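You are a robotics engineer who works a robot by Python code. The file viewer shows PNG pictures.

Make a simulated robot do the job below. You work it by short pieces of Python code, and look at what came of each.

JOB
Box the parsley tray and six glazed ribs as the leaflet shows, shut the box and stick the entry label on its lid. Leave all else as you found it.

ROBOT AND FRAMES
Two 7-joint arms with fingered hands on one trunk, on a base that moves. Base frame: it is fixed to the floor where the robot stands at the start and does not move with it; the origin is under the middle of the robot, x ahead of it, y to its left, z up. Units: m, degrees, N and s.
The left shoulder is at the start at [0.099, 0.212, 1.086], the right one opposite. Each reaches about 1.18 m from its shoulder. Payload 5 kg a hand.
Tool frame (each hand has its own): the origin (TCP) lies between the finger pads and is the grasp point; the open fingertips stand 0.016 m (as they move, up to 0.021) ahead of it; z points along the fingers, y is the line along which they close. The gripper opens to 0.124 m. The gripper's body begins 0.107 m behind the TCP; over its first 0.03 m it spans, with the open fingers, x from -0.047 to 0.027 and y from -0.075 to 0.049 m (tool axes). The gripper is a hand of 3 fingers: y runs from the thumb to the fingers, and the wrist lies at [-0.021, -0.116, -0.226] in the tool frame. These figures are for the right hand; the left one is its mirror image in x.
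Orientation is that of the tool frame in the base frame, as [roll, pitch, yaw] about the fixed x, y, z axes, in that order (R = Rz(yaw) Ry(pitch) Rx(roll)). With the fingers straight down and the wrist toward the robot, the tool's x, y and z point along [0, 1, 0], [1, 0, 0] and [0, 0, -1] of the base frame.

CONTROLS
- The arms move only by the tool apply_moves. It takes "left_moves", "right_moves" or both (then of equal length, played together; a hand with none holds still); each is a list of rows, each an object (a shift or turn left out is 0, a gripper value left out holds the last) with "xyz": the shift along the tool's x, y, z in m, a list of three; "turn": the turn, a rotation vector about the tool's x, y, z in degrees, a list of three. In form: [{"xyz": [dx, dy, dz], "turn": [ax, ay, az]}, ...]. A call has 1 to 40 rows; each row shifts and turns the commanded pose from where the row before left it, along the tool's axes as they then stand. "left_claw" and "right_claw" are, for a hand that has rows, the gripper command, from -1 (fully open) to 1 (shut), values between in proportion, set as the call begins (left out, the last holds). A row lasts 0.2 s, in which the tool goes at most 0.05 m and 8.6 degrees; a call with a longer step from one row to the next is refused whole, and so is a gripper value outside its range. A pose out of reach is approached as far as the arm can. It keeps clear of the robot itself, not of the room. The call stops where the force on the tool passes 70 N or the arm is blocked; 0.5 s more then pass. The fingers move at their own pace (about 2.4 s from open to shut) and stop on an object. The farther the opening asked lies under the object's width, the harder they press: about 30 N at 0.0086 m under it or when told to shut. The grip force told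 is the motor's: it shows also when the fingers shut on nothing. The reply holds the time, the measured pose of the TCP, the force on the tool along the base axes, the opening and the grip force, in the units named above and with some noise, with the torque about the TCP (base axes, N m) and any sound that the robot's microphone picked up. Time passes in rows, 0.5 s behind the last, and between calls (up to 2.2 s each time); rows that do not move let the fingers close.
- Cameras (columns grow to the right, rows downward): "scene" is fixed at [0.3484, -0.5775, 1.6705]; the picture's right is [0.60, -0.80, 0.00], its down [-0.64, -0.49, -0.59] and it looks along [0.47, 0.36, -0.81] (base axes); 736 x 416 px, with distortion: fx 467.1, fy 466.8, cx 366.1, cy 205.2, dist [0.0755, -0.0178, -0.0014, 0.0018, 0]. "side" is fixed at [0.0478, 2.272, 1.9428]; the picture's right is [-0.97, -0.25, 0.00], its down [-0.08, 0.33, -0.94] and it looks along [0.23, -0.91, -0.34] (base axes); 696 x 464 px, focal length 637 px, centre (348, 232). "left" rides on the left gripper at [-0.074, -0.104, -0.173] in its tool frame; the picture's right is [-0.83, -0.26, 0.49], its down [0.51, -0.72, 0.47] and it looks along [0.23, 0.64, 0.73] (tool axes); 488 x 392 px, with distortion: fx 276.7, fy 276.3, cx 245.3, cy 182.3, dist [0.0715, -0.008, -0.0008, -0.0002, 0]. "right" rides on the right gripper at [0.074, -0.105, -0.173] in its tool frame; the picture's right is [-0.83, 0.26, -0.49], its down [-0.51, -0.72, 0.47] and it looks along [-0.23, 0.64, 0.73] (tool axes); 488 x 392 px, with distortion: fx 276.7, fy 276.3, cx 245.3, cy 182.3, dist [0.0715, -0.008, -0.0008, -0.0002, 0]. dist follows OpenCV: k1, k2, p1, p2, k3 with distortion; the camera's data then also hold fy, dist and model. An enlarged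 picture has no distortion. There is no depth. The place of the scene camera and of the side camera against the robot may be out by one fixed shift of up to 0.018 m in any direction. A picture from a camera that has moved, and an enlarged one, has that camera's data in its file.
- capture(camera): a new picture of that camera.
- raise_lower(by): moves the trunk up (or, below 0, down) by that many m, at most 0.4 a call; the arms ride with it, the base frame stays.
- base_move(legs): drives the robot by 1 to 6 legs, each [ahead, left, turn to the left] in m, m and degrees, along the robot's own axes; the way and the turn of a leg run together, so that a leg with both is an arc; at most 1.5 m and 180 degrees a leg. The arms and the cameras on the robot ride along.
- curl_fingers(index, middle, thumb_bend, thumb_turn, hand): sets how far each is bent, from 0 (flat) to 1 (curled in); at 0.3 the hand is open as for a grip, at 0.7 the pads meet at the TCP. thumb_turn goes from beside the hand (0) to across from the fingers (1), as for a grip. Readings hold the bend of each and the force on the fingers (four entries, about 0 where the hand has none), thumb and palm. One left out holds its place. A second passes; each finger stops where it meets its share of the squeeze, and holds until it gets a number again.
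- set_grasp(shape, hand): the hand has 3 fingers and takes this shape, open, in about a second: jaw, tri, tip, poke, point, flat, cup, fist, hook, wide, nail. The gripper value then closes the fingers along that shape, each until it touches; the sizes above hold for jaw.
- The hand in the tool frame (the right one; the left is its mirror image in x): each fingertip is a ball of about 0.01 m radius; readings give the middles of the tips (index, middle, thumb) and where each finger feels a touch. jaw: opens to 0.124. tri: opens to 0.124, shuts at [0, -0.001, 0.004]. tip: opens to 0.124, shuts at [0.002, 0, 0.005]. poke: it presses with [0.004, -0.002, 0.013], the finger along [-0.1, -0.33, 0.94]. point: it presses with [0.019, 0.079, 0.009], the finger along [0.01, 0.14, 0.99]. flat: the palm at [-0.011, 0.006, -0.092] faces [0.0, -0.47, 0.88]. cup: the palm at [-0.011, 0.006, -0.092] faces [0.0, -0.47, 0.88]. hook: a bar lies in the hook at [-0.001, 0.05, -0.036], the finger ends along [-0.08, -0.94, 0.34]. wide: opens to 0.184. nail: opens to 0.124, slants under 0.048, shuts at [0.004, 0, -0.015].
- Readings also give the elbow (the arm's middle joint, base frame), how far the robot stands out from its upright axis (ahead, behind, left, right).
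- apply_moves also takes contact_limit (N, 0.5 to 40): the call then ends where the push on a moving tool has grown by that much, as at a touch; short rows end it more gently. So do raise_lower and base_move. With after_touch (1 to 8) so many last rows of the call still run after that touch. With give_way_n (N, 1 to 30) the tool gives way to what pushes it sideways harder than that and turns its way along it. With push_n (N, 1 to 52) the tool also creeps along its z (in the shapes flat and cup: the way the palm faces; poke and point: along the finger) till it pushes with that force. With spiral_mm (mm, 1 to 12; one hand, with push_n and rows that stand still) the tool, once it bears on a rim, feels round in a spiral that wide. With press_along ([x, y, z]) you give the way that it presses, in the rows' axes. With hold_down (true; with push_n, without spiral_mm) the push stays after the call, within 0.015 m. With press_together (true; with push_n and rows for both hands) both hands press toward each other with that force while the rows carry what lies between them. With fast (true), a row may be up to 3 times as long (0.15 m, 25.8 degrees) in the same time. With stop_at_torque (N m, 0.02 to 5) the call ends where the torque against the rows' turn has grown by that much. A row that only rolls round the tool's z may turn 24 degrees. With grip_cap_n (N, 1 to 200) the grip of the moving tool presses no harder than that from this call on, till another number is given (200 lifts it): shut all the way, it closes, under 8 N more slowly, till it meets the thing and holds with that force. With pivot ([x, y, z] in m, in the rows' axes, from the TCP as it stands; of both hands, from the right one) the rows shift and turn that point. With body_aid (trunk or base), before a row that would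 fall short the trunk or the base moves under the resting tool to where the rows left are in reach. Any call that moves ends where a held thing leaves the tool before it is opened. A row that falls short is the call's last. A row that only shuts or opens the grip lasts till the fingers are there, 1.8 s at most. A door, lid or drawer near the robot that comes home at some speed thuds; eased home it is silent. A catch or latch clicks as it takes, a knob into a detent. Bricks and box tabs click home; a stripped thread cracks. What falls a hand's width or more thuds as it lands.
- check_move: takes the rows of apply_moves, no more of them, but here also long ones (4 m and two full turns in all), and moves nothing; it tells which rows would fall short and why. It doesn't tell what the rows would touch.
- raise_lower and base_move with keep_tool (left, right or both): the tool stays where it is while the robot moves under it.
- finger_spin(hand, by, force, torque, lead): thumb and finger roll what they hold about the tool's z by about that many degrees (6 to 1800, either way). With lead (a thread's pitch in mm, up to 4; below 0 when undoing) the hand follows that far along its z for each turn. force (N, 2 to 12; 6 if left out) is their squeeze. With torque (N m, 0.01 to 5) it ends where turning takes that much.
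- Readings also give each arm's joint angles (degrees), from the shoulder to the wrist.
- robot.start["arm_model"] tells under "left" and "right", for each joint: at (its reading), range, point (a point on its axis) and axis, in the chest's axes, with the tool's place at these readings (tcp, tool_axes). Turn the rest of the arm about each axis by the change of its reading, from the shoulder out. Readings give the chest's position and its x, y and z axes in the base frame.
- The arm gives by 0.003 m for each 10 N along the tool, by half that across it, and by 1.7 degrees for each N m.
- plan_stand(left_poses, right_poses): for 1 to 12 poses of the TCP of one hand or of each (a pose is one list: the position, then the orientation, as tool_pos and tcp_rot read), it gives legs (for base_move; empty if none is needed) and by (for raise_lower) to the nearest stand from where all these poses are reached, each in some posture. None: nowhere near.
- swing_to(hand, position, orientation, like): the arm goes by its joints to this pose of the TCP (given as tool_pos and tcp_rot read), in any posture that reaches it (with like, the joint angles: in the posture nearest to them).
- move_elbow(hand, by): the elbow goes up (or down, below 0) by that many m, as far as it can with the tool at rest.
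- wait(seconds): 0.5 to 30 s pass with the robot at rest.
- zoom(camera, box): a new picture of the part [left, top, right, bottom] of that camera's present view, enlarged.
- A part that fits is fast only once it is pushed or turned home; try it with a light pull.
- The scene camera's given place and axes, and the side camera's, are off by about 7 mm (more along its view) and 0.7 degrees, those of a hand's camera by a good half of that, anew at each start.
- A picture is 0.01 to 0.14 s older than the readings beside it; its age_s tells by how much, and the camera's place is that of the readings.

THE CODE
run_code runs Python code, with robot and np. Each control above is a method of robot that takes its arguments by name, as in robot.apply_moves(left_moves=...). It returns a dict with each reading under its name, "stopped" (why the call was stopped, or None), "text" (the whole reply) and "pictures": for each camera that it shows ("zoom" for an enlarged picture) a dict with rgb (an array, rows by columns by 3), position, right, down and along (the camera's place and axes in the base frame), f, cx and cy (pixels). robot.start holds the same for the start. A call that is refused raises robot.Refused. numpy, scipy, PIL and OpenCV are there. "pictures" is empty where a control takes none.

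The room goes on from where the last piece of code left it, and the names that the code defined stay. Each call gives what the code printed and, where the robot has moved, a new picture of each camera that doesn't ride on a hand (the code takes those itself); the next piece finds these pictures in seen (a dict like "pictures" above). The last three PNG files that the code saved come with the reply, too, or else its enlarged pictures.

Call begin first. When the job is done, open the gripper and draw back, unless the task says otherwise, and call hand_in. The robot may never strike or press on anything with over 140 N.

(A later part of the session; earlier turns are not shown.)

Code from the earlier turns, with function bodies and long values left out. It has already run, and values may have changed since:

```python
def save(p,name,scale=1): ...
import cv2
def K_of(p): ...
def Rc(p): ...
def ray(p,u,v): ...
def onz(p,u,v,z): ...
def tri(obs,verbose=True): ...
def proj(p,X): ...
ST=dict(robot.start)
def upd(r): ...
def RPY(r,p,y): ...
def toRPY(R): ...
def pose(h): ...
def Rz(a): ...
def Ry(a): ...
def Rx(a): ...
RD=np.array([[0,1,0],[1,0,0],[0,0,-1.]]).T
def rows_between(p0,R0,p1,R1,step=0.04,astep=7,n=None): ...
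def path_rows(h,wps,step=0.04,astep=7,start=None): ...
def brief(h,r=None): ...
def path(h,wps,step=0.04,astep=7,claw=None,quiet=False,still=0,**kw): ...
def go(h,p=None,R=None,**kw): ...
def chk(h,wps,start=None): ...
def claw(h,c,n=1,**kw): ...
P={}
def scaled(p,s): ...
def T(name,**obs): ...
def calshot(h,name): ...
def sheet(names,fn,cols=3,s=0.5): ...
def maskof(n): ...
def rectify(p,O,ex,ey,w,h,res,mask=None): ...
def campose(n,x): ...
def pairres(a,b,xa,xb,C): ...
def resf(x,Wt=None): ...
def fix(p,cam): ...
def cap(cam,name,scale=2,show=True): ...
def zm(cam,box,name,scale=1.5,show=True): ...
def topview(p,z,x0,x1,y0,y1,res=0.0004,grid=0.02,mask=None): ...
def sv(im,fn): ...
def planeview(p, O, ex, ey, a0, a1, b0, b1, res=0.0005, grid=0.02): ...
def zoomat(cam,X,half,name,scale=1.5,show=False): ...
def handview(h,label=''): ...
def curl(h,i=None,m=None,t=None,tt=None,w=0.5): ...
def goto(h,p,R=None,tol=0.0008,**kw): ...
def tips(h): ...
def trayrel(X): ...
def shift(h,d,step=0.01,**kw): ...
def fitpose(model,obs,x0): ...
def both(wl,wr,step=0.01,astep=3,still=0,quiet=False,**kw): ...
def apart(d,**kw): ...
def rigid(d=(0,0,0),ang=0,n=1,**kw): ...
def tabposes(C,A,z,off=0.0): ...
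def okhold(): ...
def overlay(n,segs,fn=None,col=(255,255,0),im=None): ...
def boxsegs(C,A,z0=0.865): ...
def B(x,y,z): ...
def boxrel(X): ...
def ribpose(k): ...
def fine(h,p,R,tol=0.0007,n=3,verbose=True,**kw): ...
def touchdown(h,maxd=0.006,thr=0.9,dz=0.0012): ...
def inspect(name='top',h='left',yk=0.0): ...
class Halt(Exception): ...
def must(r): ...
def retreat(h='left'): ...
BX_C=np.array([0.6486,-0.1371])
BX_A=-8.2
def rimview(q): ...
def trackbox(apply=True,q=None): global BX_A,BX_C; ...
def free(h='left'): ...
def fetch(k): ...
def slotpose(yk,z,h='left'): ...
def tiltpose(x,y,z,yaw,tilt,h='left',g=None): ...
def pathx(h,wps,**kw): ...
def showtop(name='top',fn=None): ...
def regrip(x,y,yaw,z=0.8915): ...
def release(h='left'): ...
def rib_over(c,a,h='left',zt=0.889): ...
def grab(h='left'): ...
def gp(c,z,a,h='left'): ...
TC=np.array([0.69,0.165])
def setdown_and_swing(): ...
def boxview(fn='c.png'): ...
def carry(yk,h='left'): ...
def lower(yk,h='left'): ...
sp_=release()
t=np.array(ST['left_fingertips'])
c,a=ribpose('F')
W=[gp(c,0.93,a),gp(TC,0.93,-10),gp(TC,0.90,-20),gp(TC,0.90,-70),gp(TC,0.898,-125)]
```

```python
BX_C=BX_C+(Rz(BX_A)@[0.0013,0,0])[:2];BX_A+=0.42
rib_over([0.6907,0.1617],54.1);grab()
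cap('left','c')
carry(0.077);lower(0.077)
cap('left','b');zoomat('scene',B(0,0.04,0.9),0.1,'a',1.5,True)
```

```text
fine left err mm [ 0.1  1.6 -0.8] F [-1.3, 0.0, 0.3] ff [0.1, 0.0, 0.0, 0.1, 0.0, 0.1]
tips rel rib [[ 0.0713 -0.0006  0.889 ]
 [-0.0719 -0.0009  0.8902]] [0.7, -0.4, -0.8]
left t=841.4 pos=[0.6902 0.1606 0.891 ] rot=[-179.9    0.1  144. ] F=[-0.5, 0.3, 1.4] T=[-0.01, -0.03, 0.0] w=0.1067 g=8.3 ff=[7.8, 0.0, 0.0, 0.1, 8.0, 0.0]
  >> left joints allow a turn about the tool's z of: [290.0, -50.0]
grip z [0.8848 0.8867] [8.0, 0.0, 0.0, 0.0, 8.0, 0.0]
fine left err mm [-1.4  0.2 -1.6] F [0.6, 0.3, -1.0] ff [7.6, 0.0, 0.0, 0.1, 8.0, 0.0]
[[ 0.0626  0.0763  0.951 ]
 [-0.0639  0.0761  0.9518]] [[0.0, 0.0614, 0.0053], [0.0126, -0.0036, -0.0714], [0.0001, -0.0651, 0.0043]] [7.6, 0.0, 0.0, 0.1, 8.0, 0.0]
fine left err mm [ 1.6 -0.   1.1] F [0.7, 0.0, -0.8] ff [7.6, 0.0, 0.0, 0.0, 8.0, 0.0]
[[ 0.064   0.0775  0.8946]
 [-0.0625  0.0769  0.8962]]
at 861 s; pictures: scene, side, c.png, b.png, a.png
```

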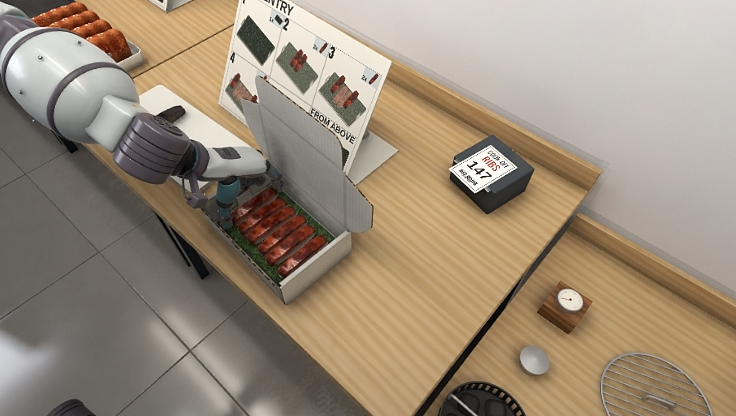

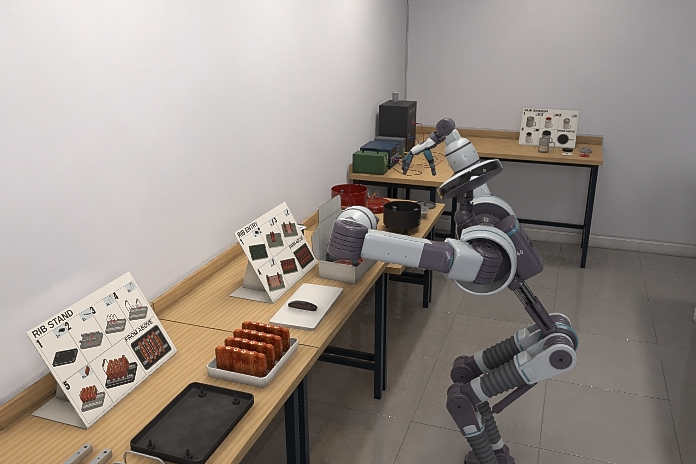

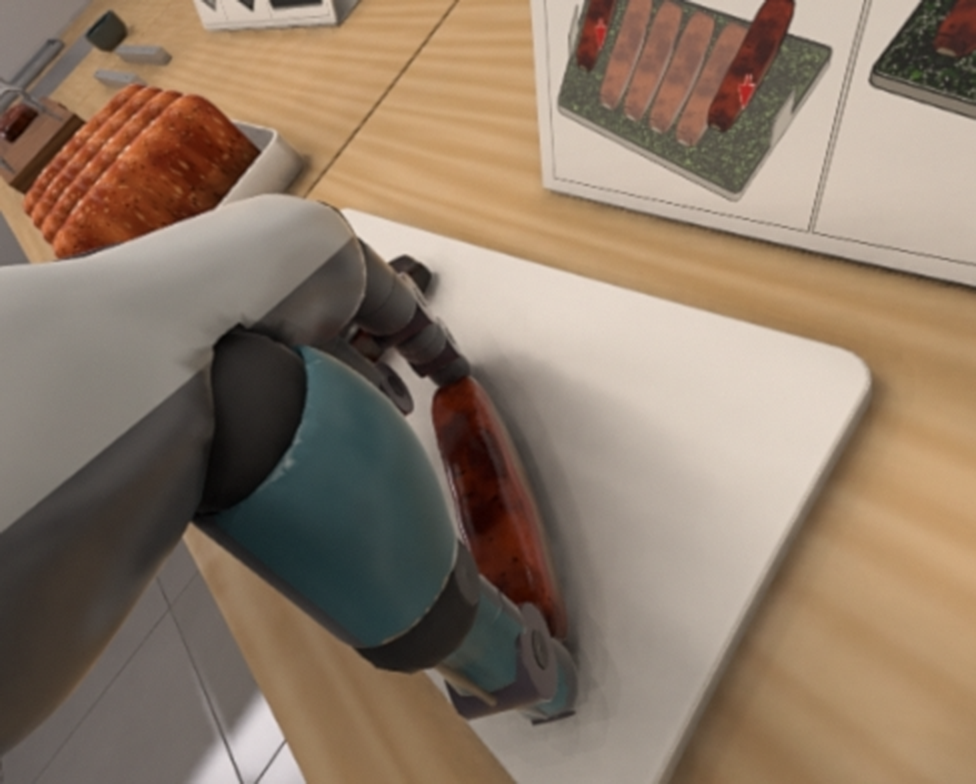

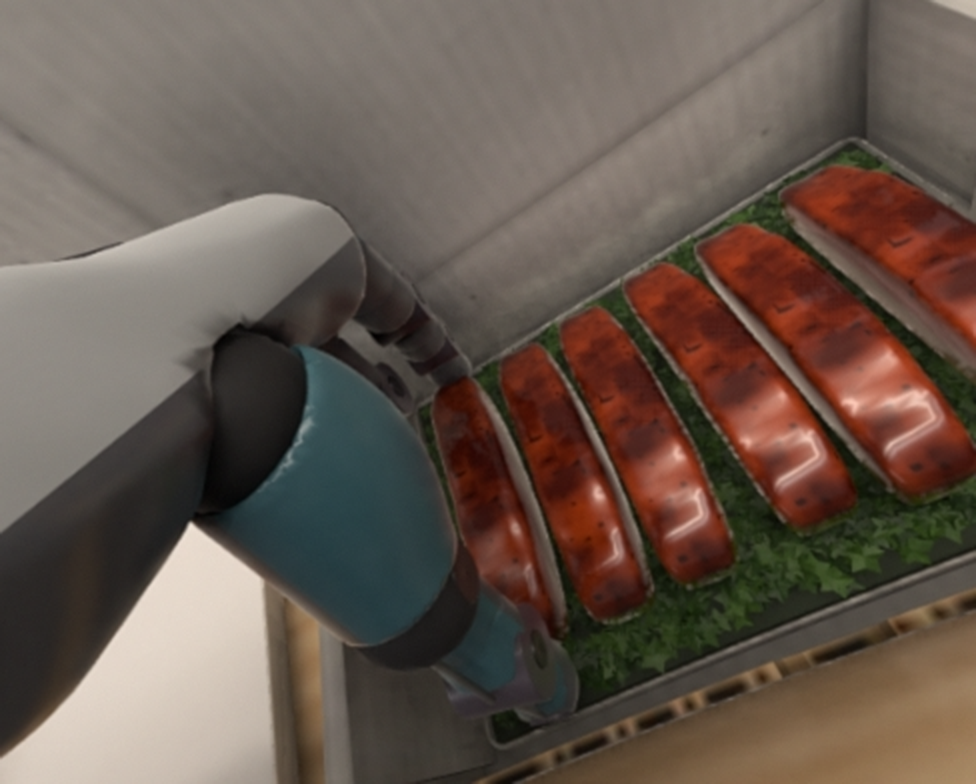

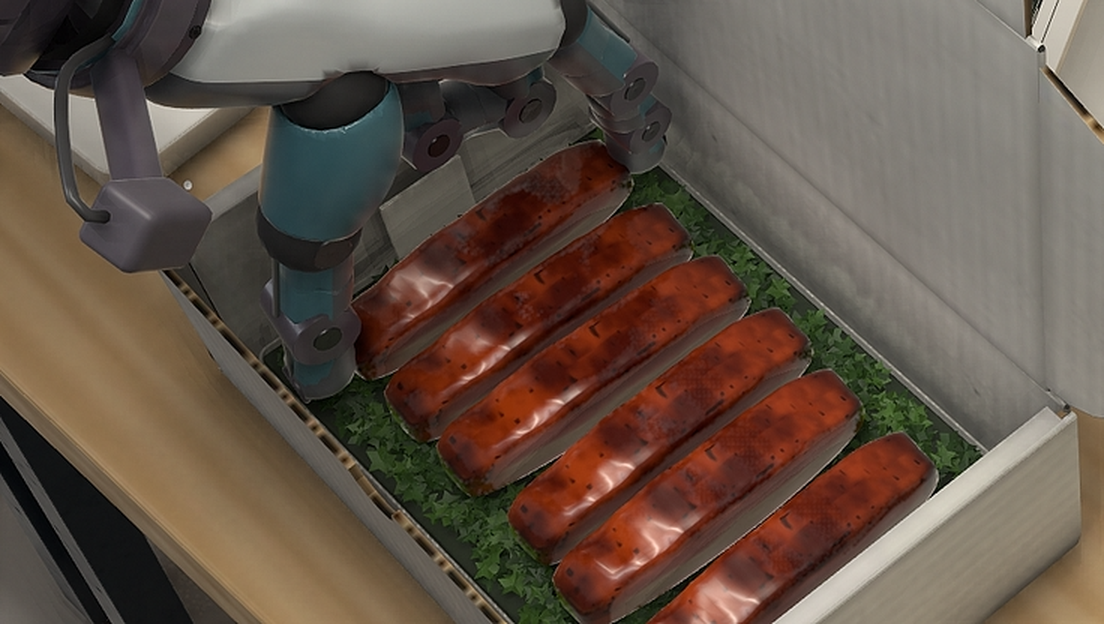

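```python
shift('left',Rz(BX_A)@[0,-0.0008,-0.0015],step=0.002,quiet=True)
touchdown('left',maxd=0.009);print(boxrel(tips('left')[[0,2]]))
claw('left',-0.89,4);upd(robot.wait(seconds=2.0));t=np.array(ST['left_fingertips']);print('span',t[0,1]-t[2,1],boxrel(tips('left')[[0,2]]),ST['left_finger forces'])
assert t[0,1]-t[2,1]>0.1315
retreat();inspect(yk=0.02);showtop();boxview()
```

```text
z 0.8998 F [-0.8, 1.1, -1.2]
  z 0.8968 F [-0.5, 0.3, 1.8]
[[ 0.0635  0.0768  0.8915]
 [-0.0629  0.0762  0.8942]]
left t=872.2 pos=[ 0.6659 -0.0615  0.8965] rot=[-179.9    0.    81.1] F=[-1.8, -0.6, -0.6] T=[0.0, 0.03, -0.08] w=0.1141 g=0.2 ff=[2.5, 0.0, 0.0, 0.0, 0.5, 0.1]
  >> left joints allow a turn about the tool's z of: [240.0, -100.0]
span 0.1368 [[ 0.0704  0.0776  0.8917]
 [-0.0664  0.076   0.893 ]] [0.4, 0.1, 0.0, 0.0, 1.7, 0.1]
at 884 s; pictures: scene, side, top.png, c.png
```

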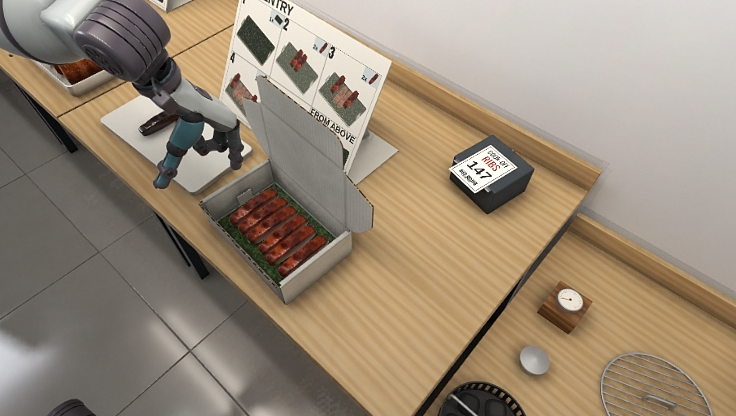

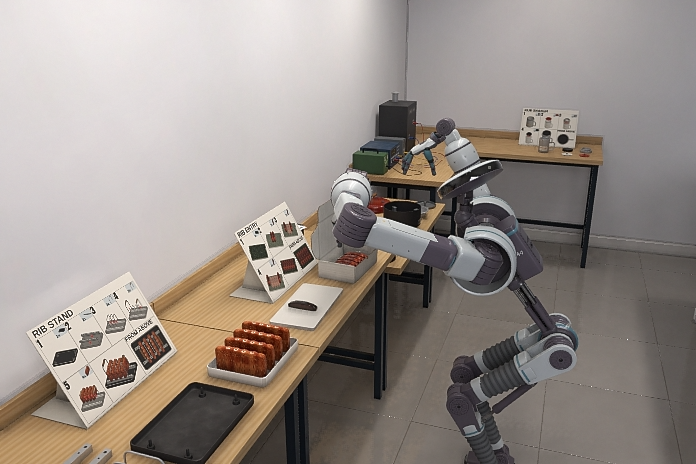

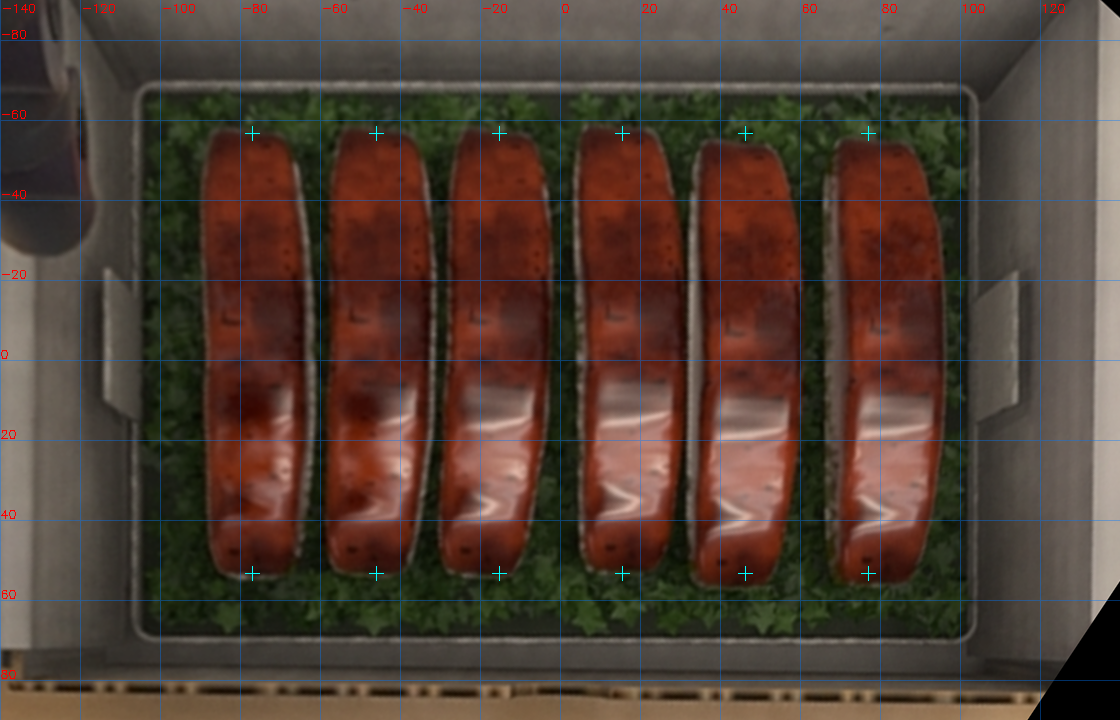

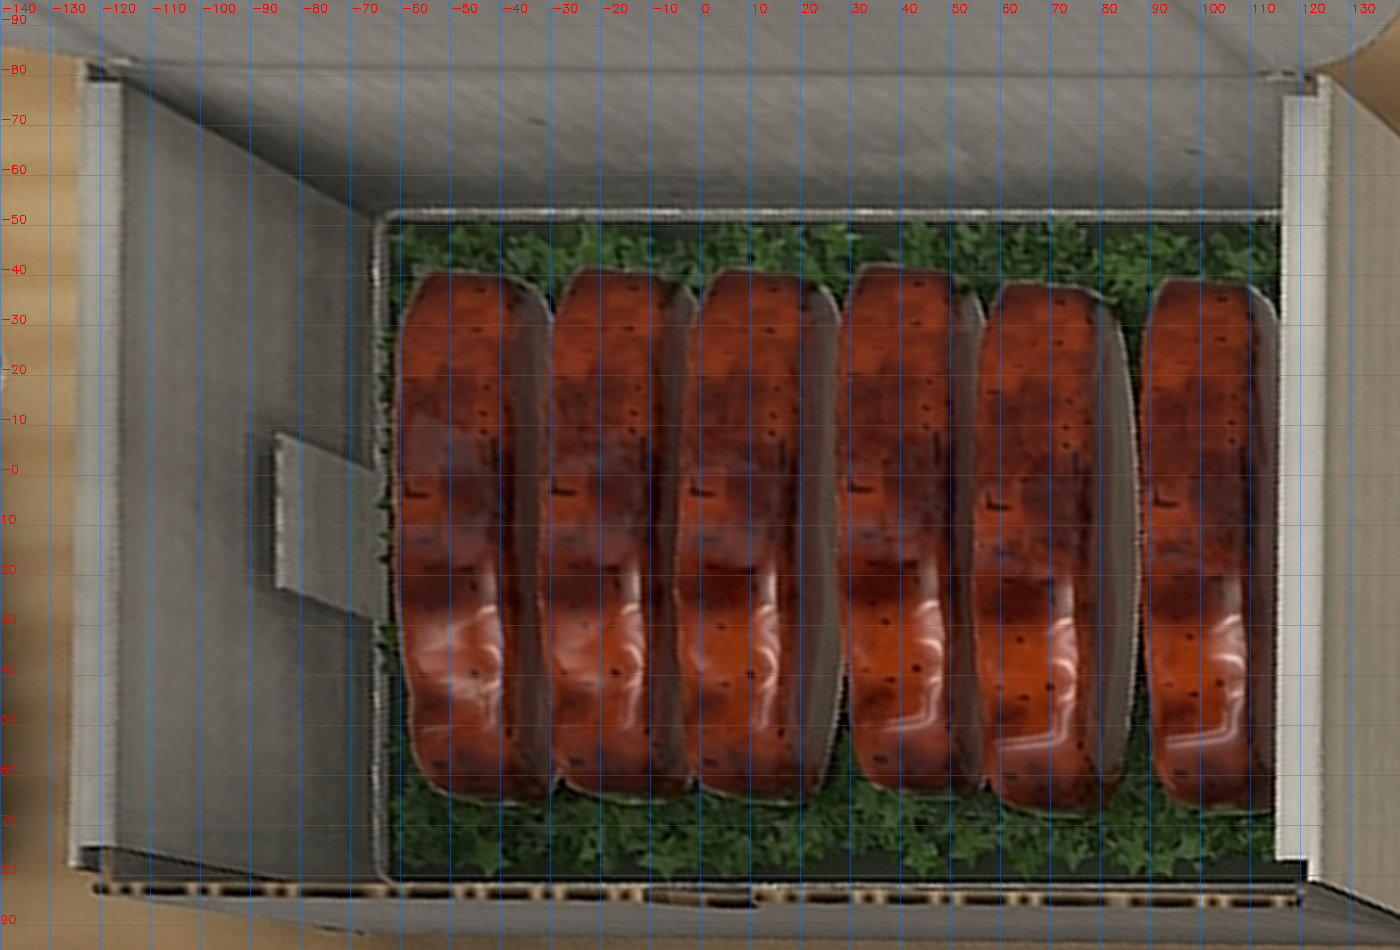

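```python
BX_C=BX_C+(Rz(BX_A)@[0.0013,0,0])[:2];BX_A+=-0.62
print(BX_C,BX_A)
upd(robot.set_grasp(shape='jaw',hand='left'))
must(go('left',[0.50,0.02,1.02],Rz(-15)@Ry(-25)@RD,quiet=True));upd(robot.wait(seconds=0.5));cap('left','lidL',show=False)
must(go('left',[0.50,0.45,1.2],RD,quiet=True))
zm('scene',[190,60,410,310],'lidS',2);zm('side',[300,188,390,288],'lidD',1.5)
ex=Rz(BX_A)@[0,-1,0]
sv(np.vstack([planeview(P[n],B(0.079,0,0.936),ex,[0,0,-1],-0.2,0.2,-0.25,0.01,res=0.0004,grid=0.02) for n in ('lidS','lidL')]),'a.png')
```

```text
[ 0.6536 -0.137 ] -9.652606531917185
at 891 s; pictures: scene, side, lidS.png, lidD.png, a.png
```

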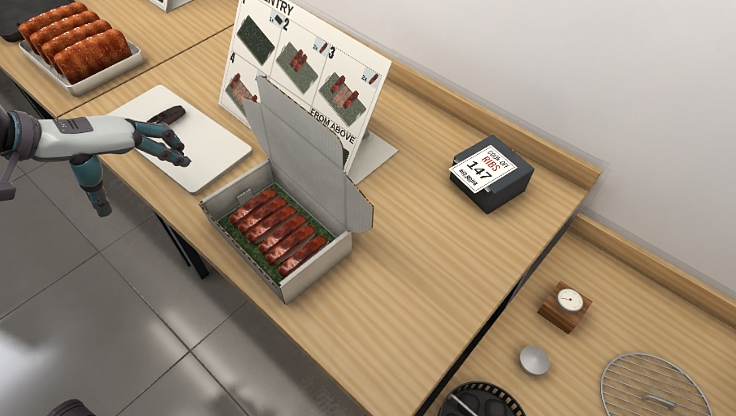

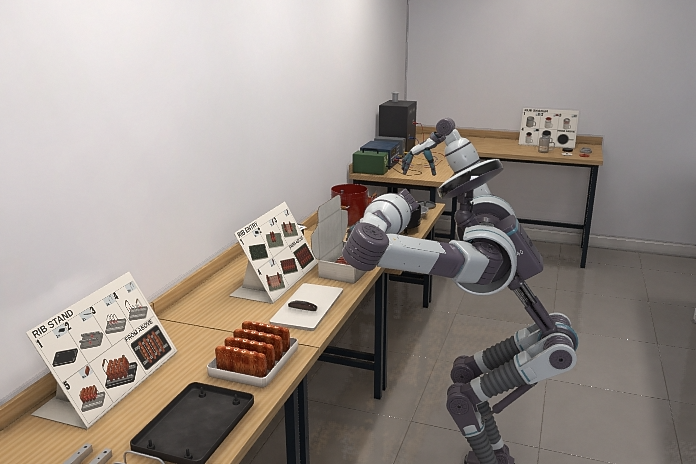

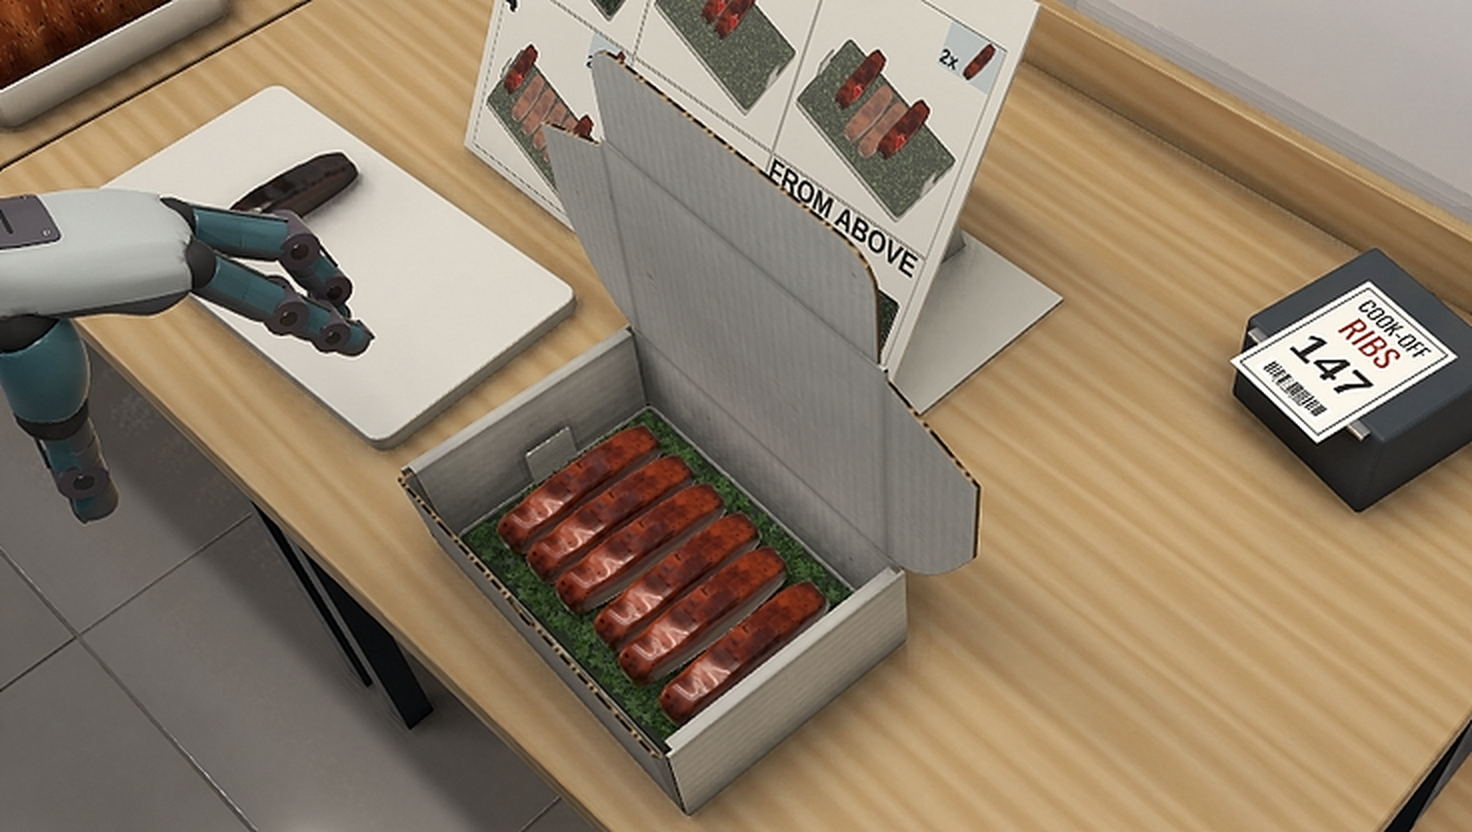

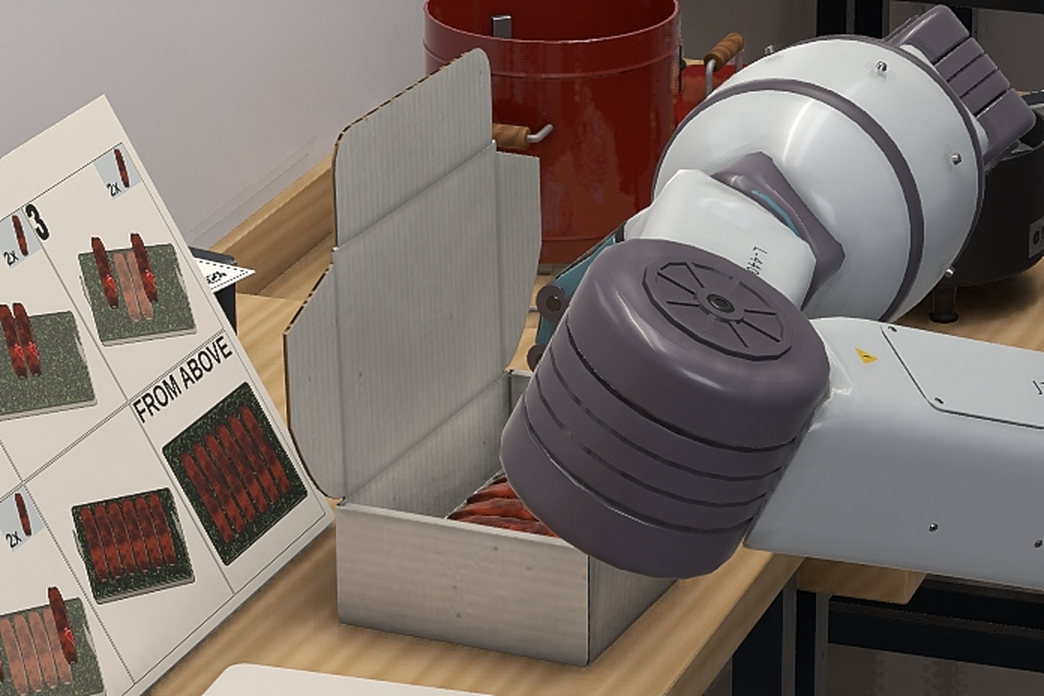

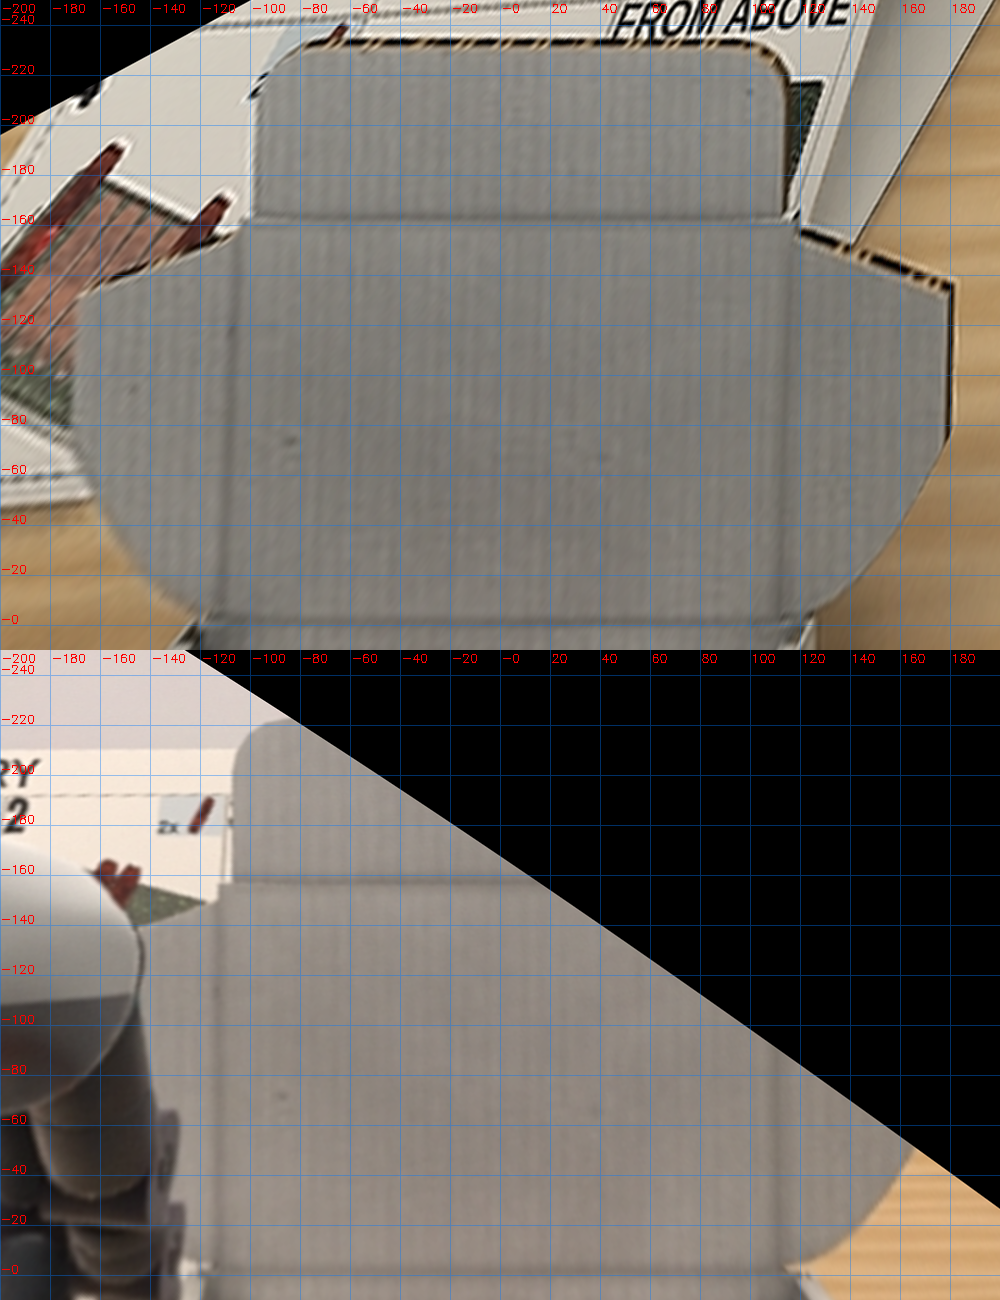

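```python
r=robot.wait(seconds=0.5); upd(r)
print(r['text'])
print(pose('left'), pose('right'))
```

```text
time: 893.7
left_tool_pos: [0.5338, 0.0245, 1.0349]
left_tcp_rot: [170.7, 0.2, 77.3]
left_force: [-0.8, 0.2, -0.3]
left_mean force: [-0.07, 0.34, -0.33]
left_torque: [0.01, 0.01, 0.01]
left_gripper_width: 0.1187
left_grip_force: 0.1
left_shape: jaw
left_bend: [0.3, 0.3, 0.33, 0.97]
left_finger forces: [0.1, 0.1, 0.0, 0.1, 0.0, 0.0]
left_fingertips: [[-0.0094, 0.0708, 0.0046], [0.0156, 0.072, 0.0054], [-0.0002, -0.072, 0.0021]]
left_joint angles: [149.2, 44.3, -85.6, 143.9, 70.0, -86.8, 89.2]
left_elbow: [0.4388, 0.5205, 1.237]
right_tool_pos: [0.4511, -0.7477, 1.1405]
right_tcp_rot: [-179.9, 0.5, 90.3]
right_force: [0.2, 0.5, -0.3]
right_mean force: [0.17, -0.28, -0.09]
right_torque: [0.02, -0.03, 0.03]
right_gripper_width: 0.1171
right_grip_force: 0.2
right_shape: jaw
right_bend: [0.31, 0.3, 0.34, 0.98]
right_finger forces: [0.0, 0.0, 0.1, 0.0, 0.0, 0.0]
right_fingertips: [[0.0075, 0.0698, 0.0038], [-0.016, 0.0719, 0.0048], [-0.0002, -0.0731, 0.0019]]
right_joint angles: [27.9, 75.8, 66.3, 96.6, 81.6, -110.8, -7.4]
right_elbow: [0.1014, -0.6833, 1.0009]
trunk travel left (down, up): [-0.274, 0.289]
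robot x, y, heading: [-0.0012, -0.0023, -0.1]
stands out: [0.626, 0.297, 0.599, 0.835]
chest position: [0.0823, -0.0002, 1.0983]
chest axes: [[0.8074, 0.0, -0.59], [0.0, 1.0, 0.0], [0.59, 0.0, 0.8074]]
(array([0.5338, 0.0245, 1.0349]), array([[ 0.2198,  0.9628,  0.1569],
       [ 0.9755, -0.2164, -0.0389],
       [-0.0035,  0.1616, -0.9868]])) (array([ 0.4511, -0.7477,  1.1405]), array([[-0.0052,  1.    , -0.0017],
       [ 0.9999,  0.0052, -0.0087],
       [-0.0087, -0.0017, -1.    ]]))
at 894 s; pictures: scene, side
```

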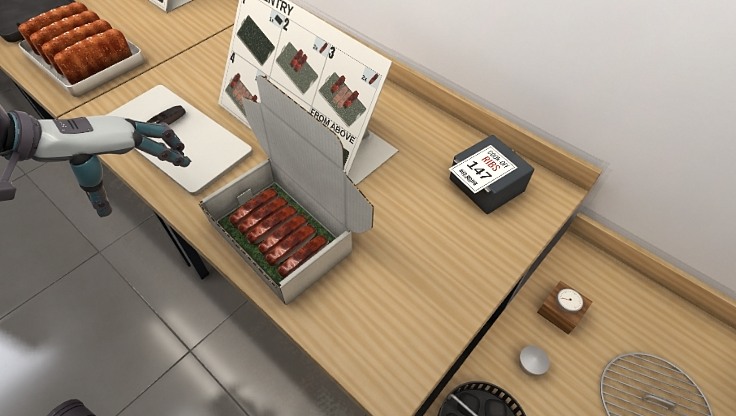

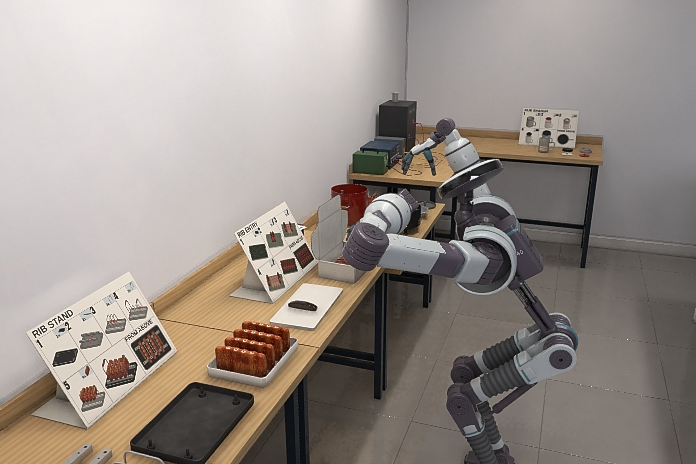

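```python
p,R=pose('left')
chk('left',[(np.array([0.56,0.08,1.08]),R),(np.array([0.62,0.30,1.12]),RD),(np.array([0.58,0.45,1.12]),RD)])
```

```text
every row is in reach
left fingertips at the last pose, as now bent (base frame): [[0.65, 0.443, 1.115], [0.65, 0.468, 1.114], [0.507, 0.452, 1.117]]
at 896 s; pictures: scene, side
```

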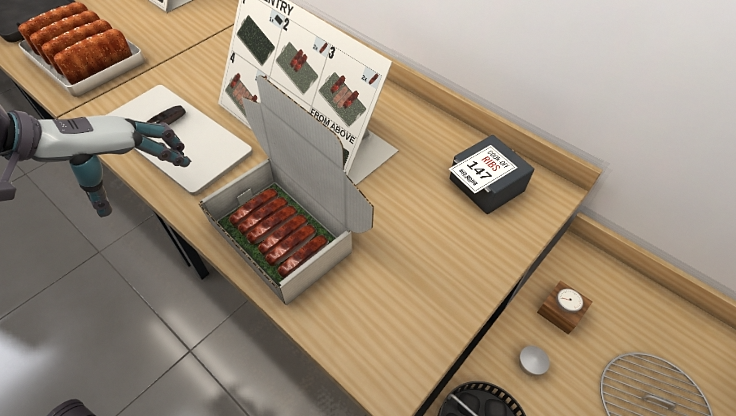

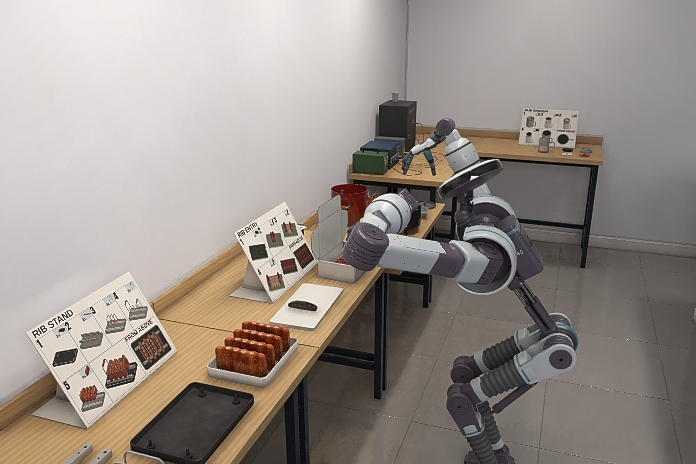

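```python
must(path('left',[(np.array([0.56,0.08,1.08]),R),(np.array([0.60,0.25,1.12]),RD)]))
print(ST['left_joint angles'],ST['left_elbow'])
zm('scene',[180,60,400,310],'lid_s',2)
zoomat('side',B(0.03,0,1.0),0.2,'lid_d',1.5,True)
```

```text
left t=899.8 pos=[0.599  0.2517 1.1199] rot=[179.9   0.2  89.8] F=[0.1, -0.1, -0.5] T=[0.02, 0.0, 0.02] w=0.1187 g=0.1 ff=[0.1, 0.0, 0.1, 0.0, 0.0, 0.1]
  >> left joints allow a turn about the tool's z of: [170.0, -60.0]
[148.2, 67.3, -76.6, 128.3, 85.4, -93.0, 60.3] [0.2981, 0.6413, 1.1773]
at 901 s; pictures: scene, side, lid_s.png, lid_d.png
```

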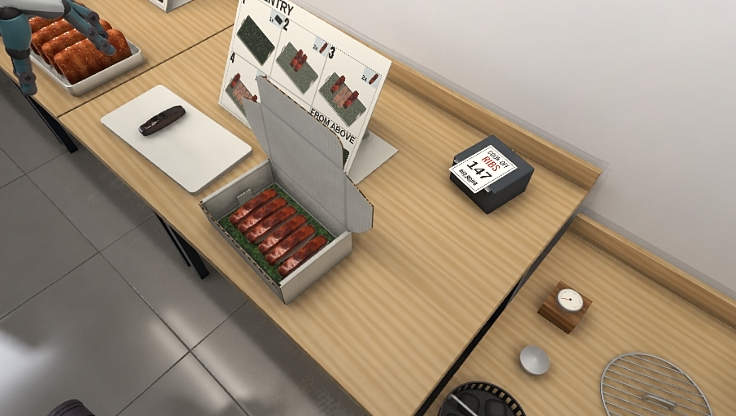

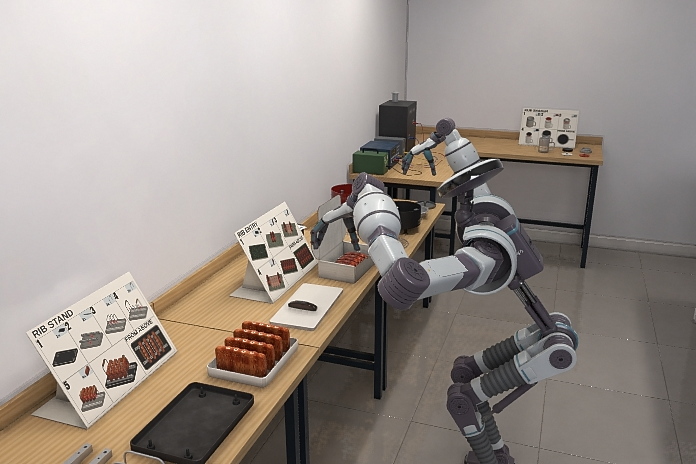

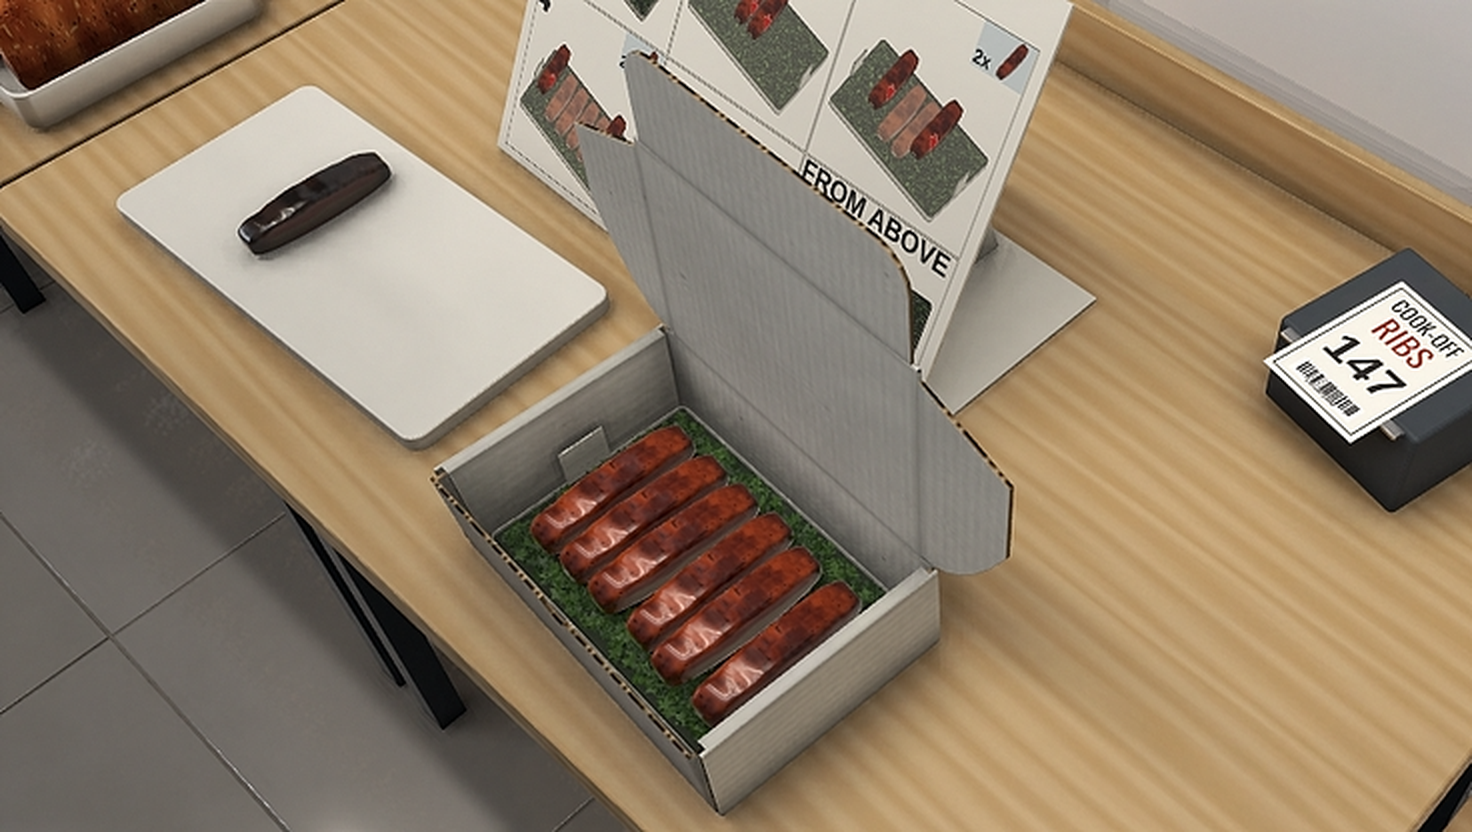

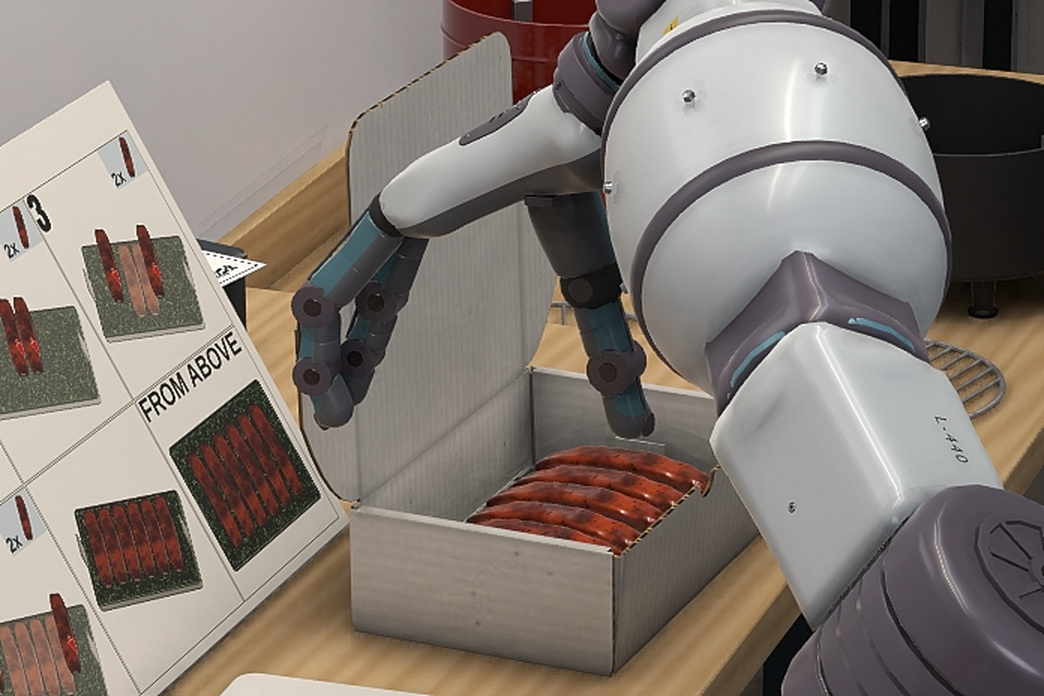

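```python
HX,HZ=0.079,0.937; LL=0.157; CY=0.112; FW=0.064; TH=0.066
def BV(v): return Rz(BX_A)@np.array(v,float)
def lidax(th):
    t=np.radians(th); return np.array([-np.cos(t),0,np.sin(t)]),np.array([-np.sin(t),0,-np.cos(t)])
def Lp(th,s,y,m=0):
    u,n=lidax(th); return np.array([HX,y,HZ])+s*u+m*n
def Fp(th,sg,al,s,w,off=0):
    u,n=lidax(th);a=np.radians(al);d=np.cos(a)*np.array([0,sg,0])+np.sin(a)*n;o=np.sin(a)*np.array([0,sg,0])-np.cos(a)*n
    return Lp(th,s,sg*CY)+w*d+off*o
def Tp(th,al,y,w,off=0):
    u,n=lidax(th);a=np.radians(al);d=np.cos(a)*u+np.sin(a)*n;o=np.sin(a)*u-np.cos(a)*n
    return Lp(th,LL,y)+w*d+off*o
FLAP=[(0.003,0),(0.008,0.02),(0.02,0.04),(0.042,0.057),(0.072,0.064),(0.130,0.064),(0.150,0.0)]
TUCK=[(-0.107,0),(-0.107,0.045),(-0.10,0.06),(-0.087,TH),(0.087,TH),(0.10,0.06),(0.107,0.045),(0.107,0)]
def lidpolys(th,aL,aR,aT):
    return [[Lp(th,0,CY),Lp(th,LL,CY),Lp(th,LL,-CY),Lp(th,0,-CY),Lp(th,0,CY)],
            [Fp(th,1,aL,*q) for q in FLAP],[Fp(th,-1,aR,*q) for q in FLAP],[Tp(th,aT,*q) for q in TUCK],
            [[.0795,.1245,.936],[-.0795,.1245,.936],[-.0795,-.1245,.936],[.0795,-.1245,.936],[.0795,-.1245,.865],[-.0795,-.1245,.865],[-.0795,.1245,.865]]]
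def ovl(name,th,aL,aR,aT,fn=None,extra=[]):
    p=P[name];im=np.ascontiguousarray(p['rgb']).copy()
    for pl in lidpolys(th,aL,aR,aT):
        uv=proj(p,np.array([B(*q) for q in pl]))
        cv2.polylines(im,[np.round(uv*16).astype(np.int32)],False,(0,90,255),1,cv2.LINE_AA,4)
    for X in extra:
        u,v=proj(p,X)[0];cv2.circle(im,(int(u),int(v)),4,(255,0,255),1)
    sv(im,fn or name+'_o.png')
ovl('lid_s',88,0,0,0);ovl('lid_d',88,0,0,0)
RRs=lambda yaw,tilt: Rz(BX_A+yaw)@Ry(-tilt)@RD
for yaw,tilt in [(90,45),(80,45),(70,45),(90,30)]:
    print(yaw,tilt);Rq=RRs(yaw,tilt);tp=np.array([0.019,0.079,0.0])
    chk('right',[(B(0.10,-0.30,1.06)-Rq@tp,Rq),(B(0.095,-0.157,1.0)-Rq@tp,Rq),(B(0.02,-0.09,1.0)-Rq@tp,Rq)])
```

```text
90 45
every row is in reach
right fingertips at the last pose, as now bent (base frame): [[0.668, -0.236, 0.991], [0.692, -0.238, 0.992], [0.659, -0.338, 0.892]]
80 45
every row is in reach
right fingertips at the last pose, as now bent (base frame): [[0.667, -0.237, 0.991], [0.69, -0.244, 0.992], [0.64, -0.337, 0.892]]
70 45
every row is in reach
right fingertips at the last pose, as now bent (base frame): [[0.666, -0.239, 0.991], [0.688, -0.249, 0.992], [0.622, -0.332, 0.892]]
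90 30
every row is in reach
right fingertips at the last pose, as now bent (base frame): [[0.668, -0.238, 0.992], [0.692, -0.24, 0.992], [0.655, -0.362, 0.923]]
at 904 s; pictures: scene, side, lid_s_o.png, lid_d_o.png
```

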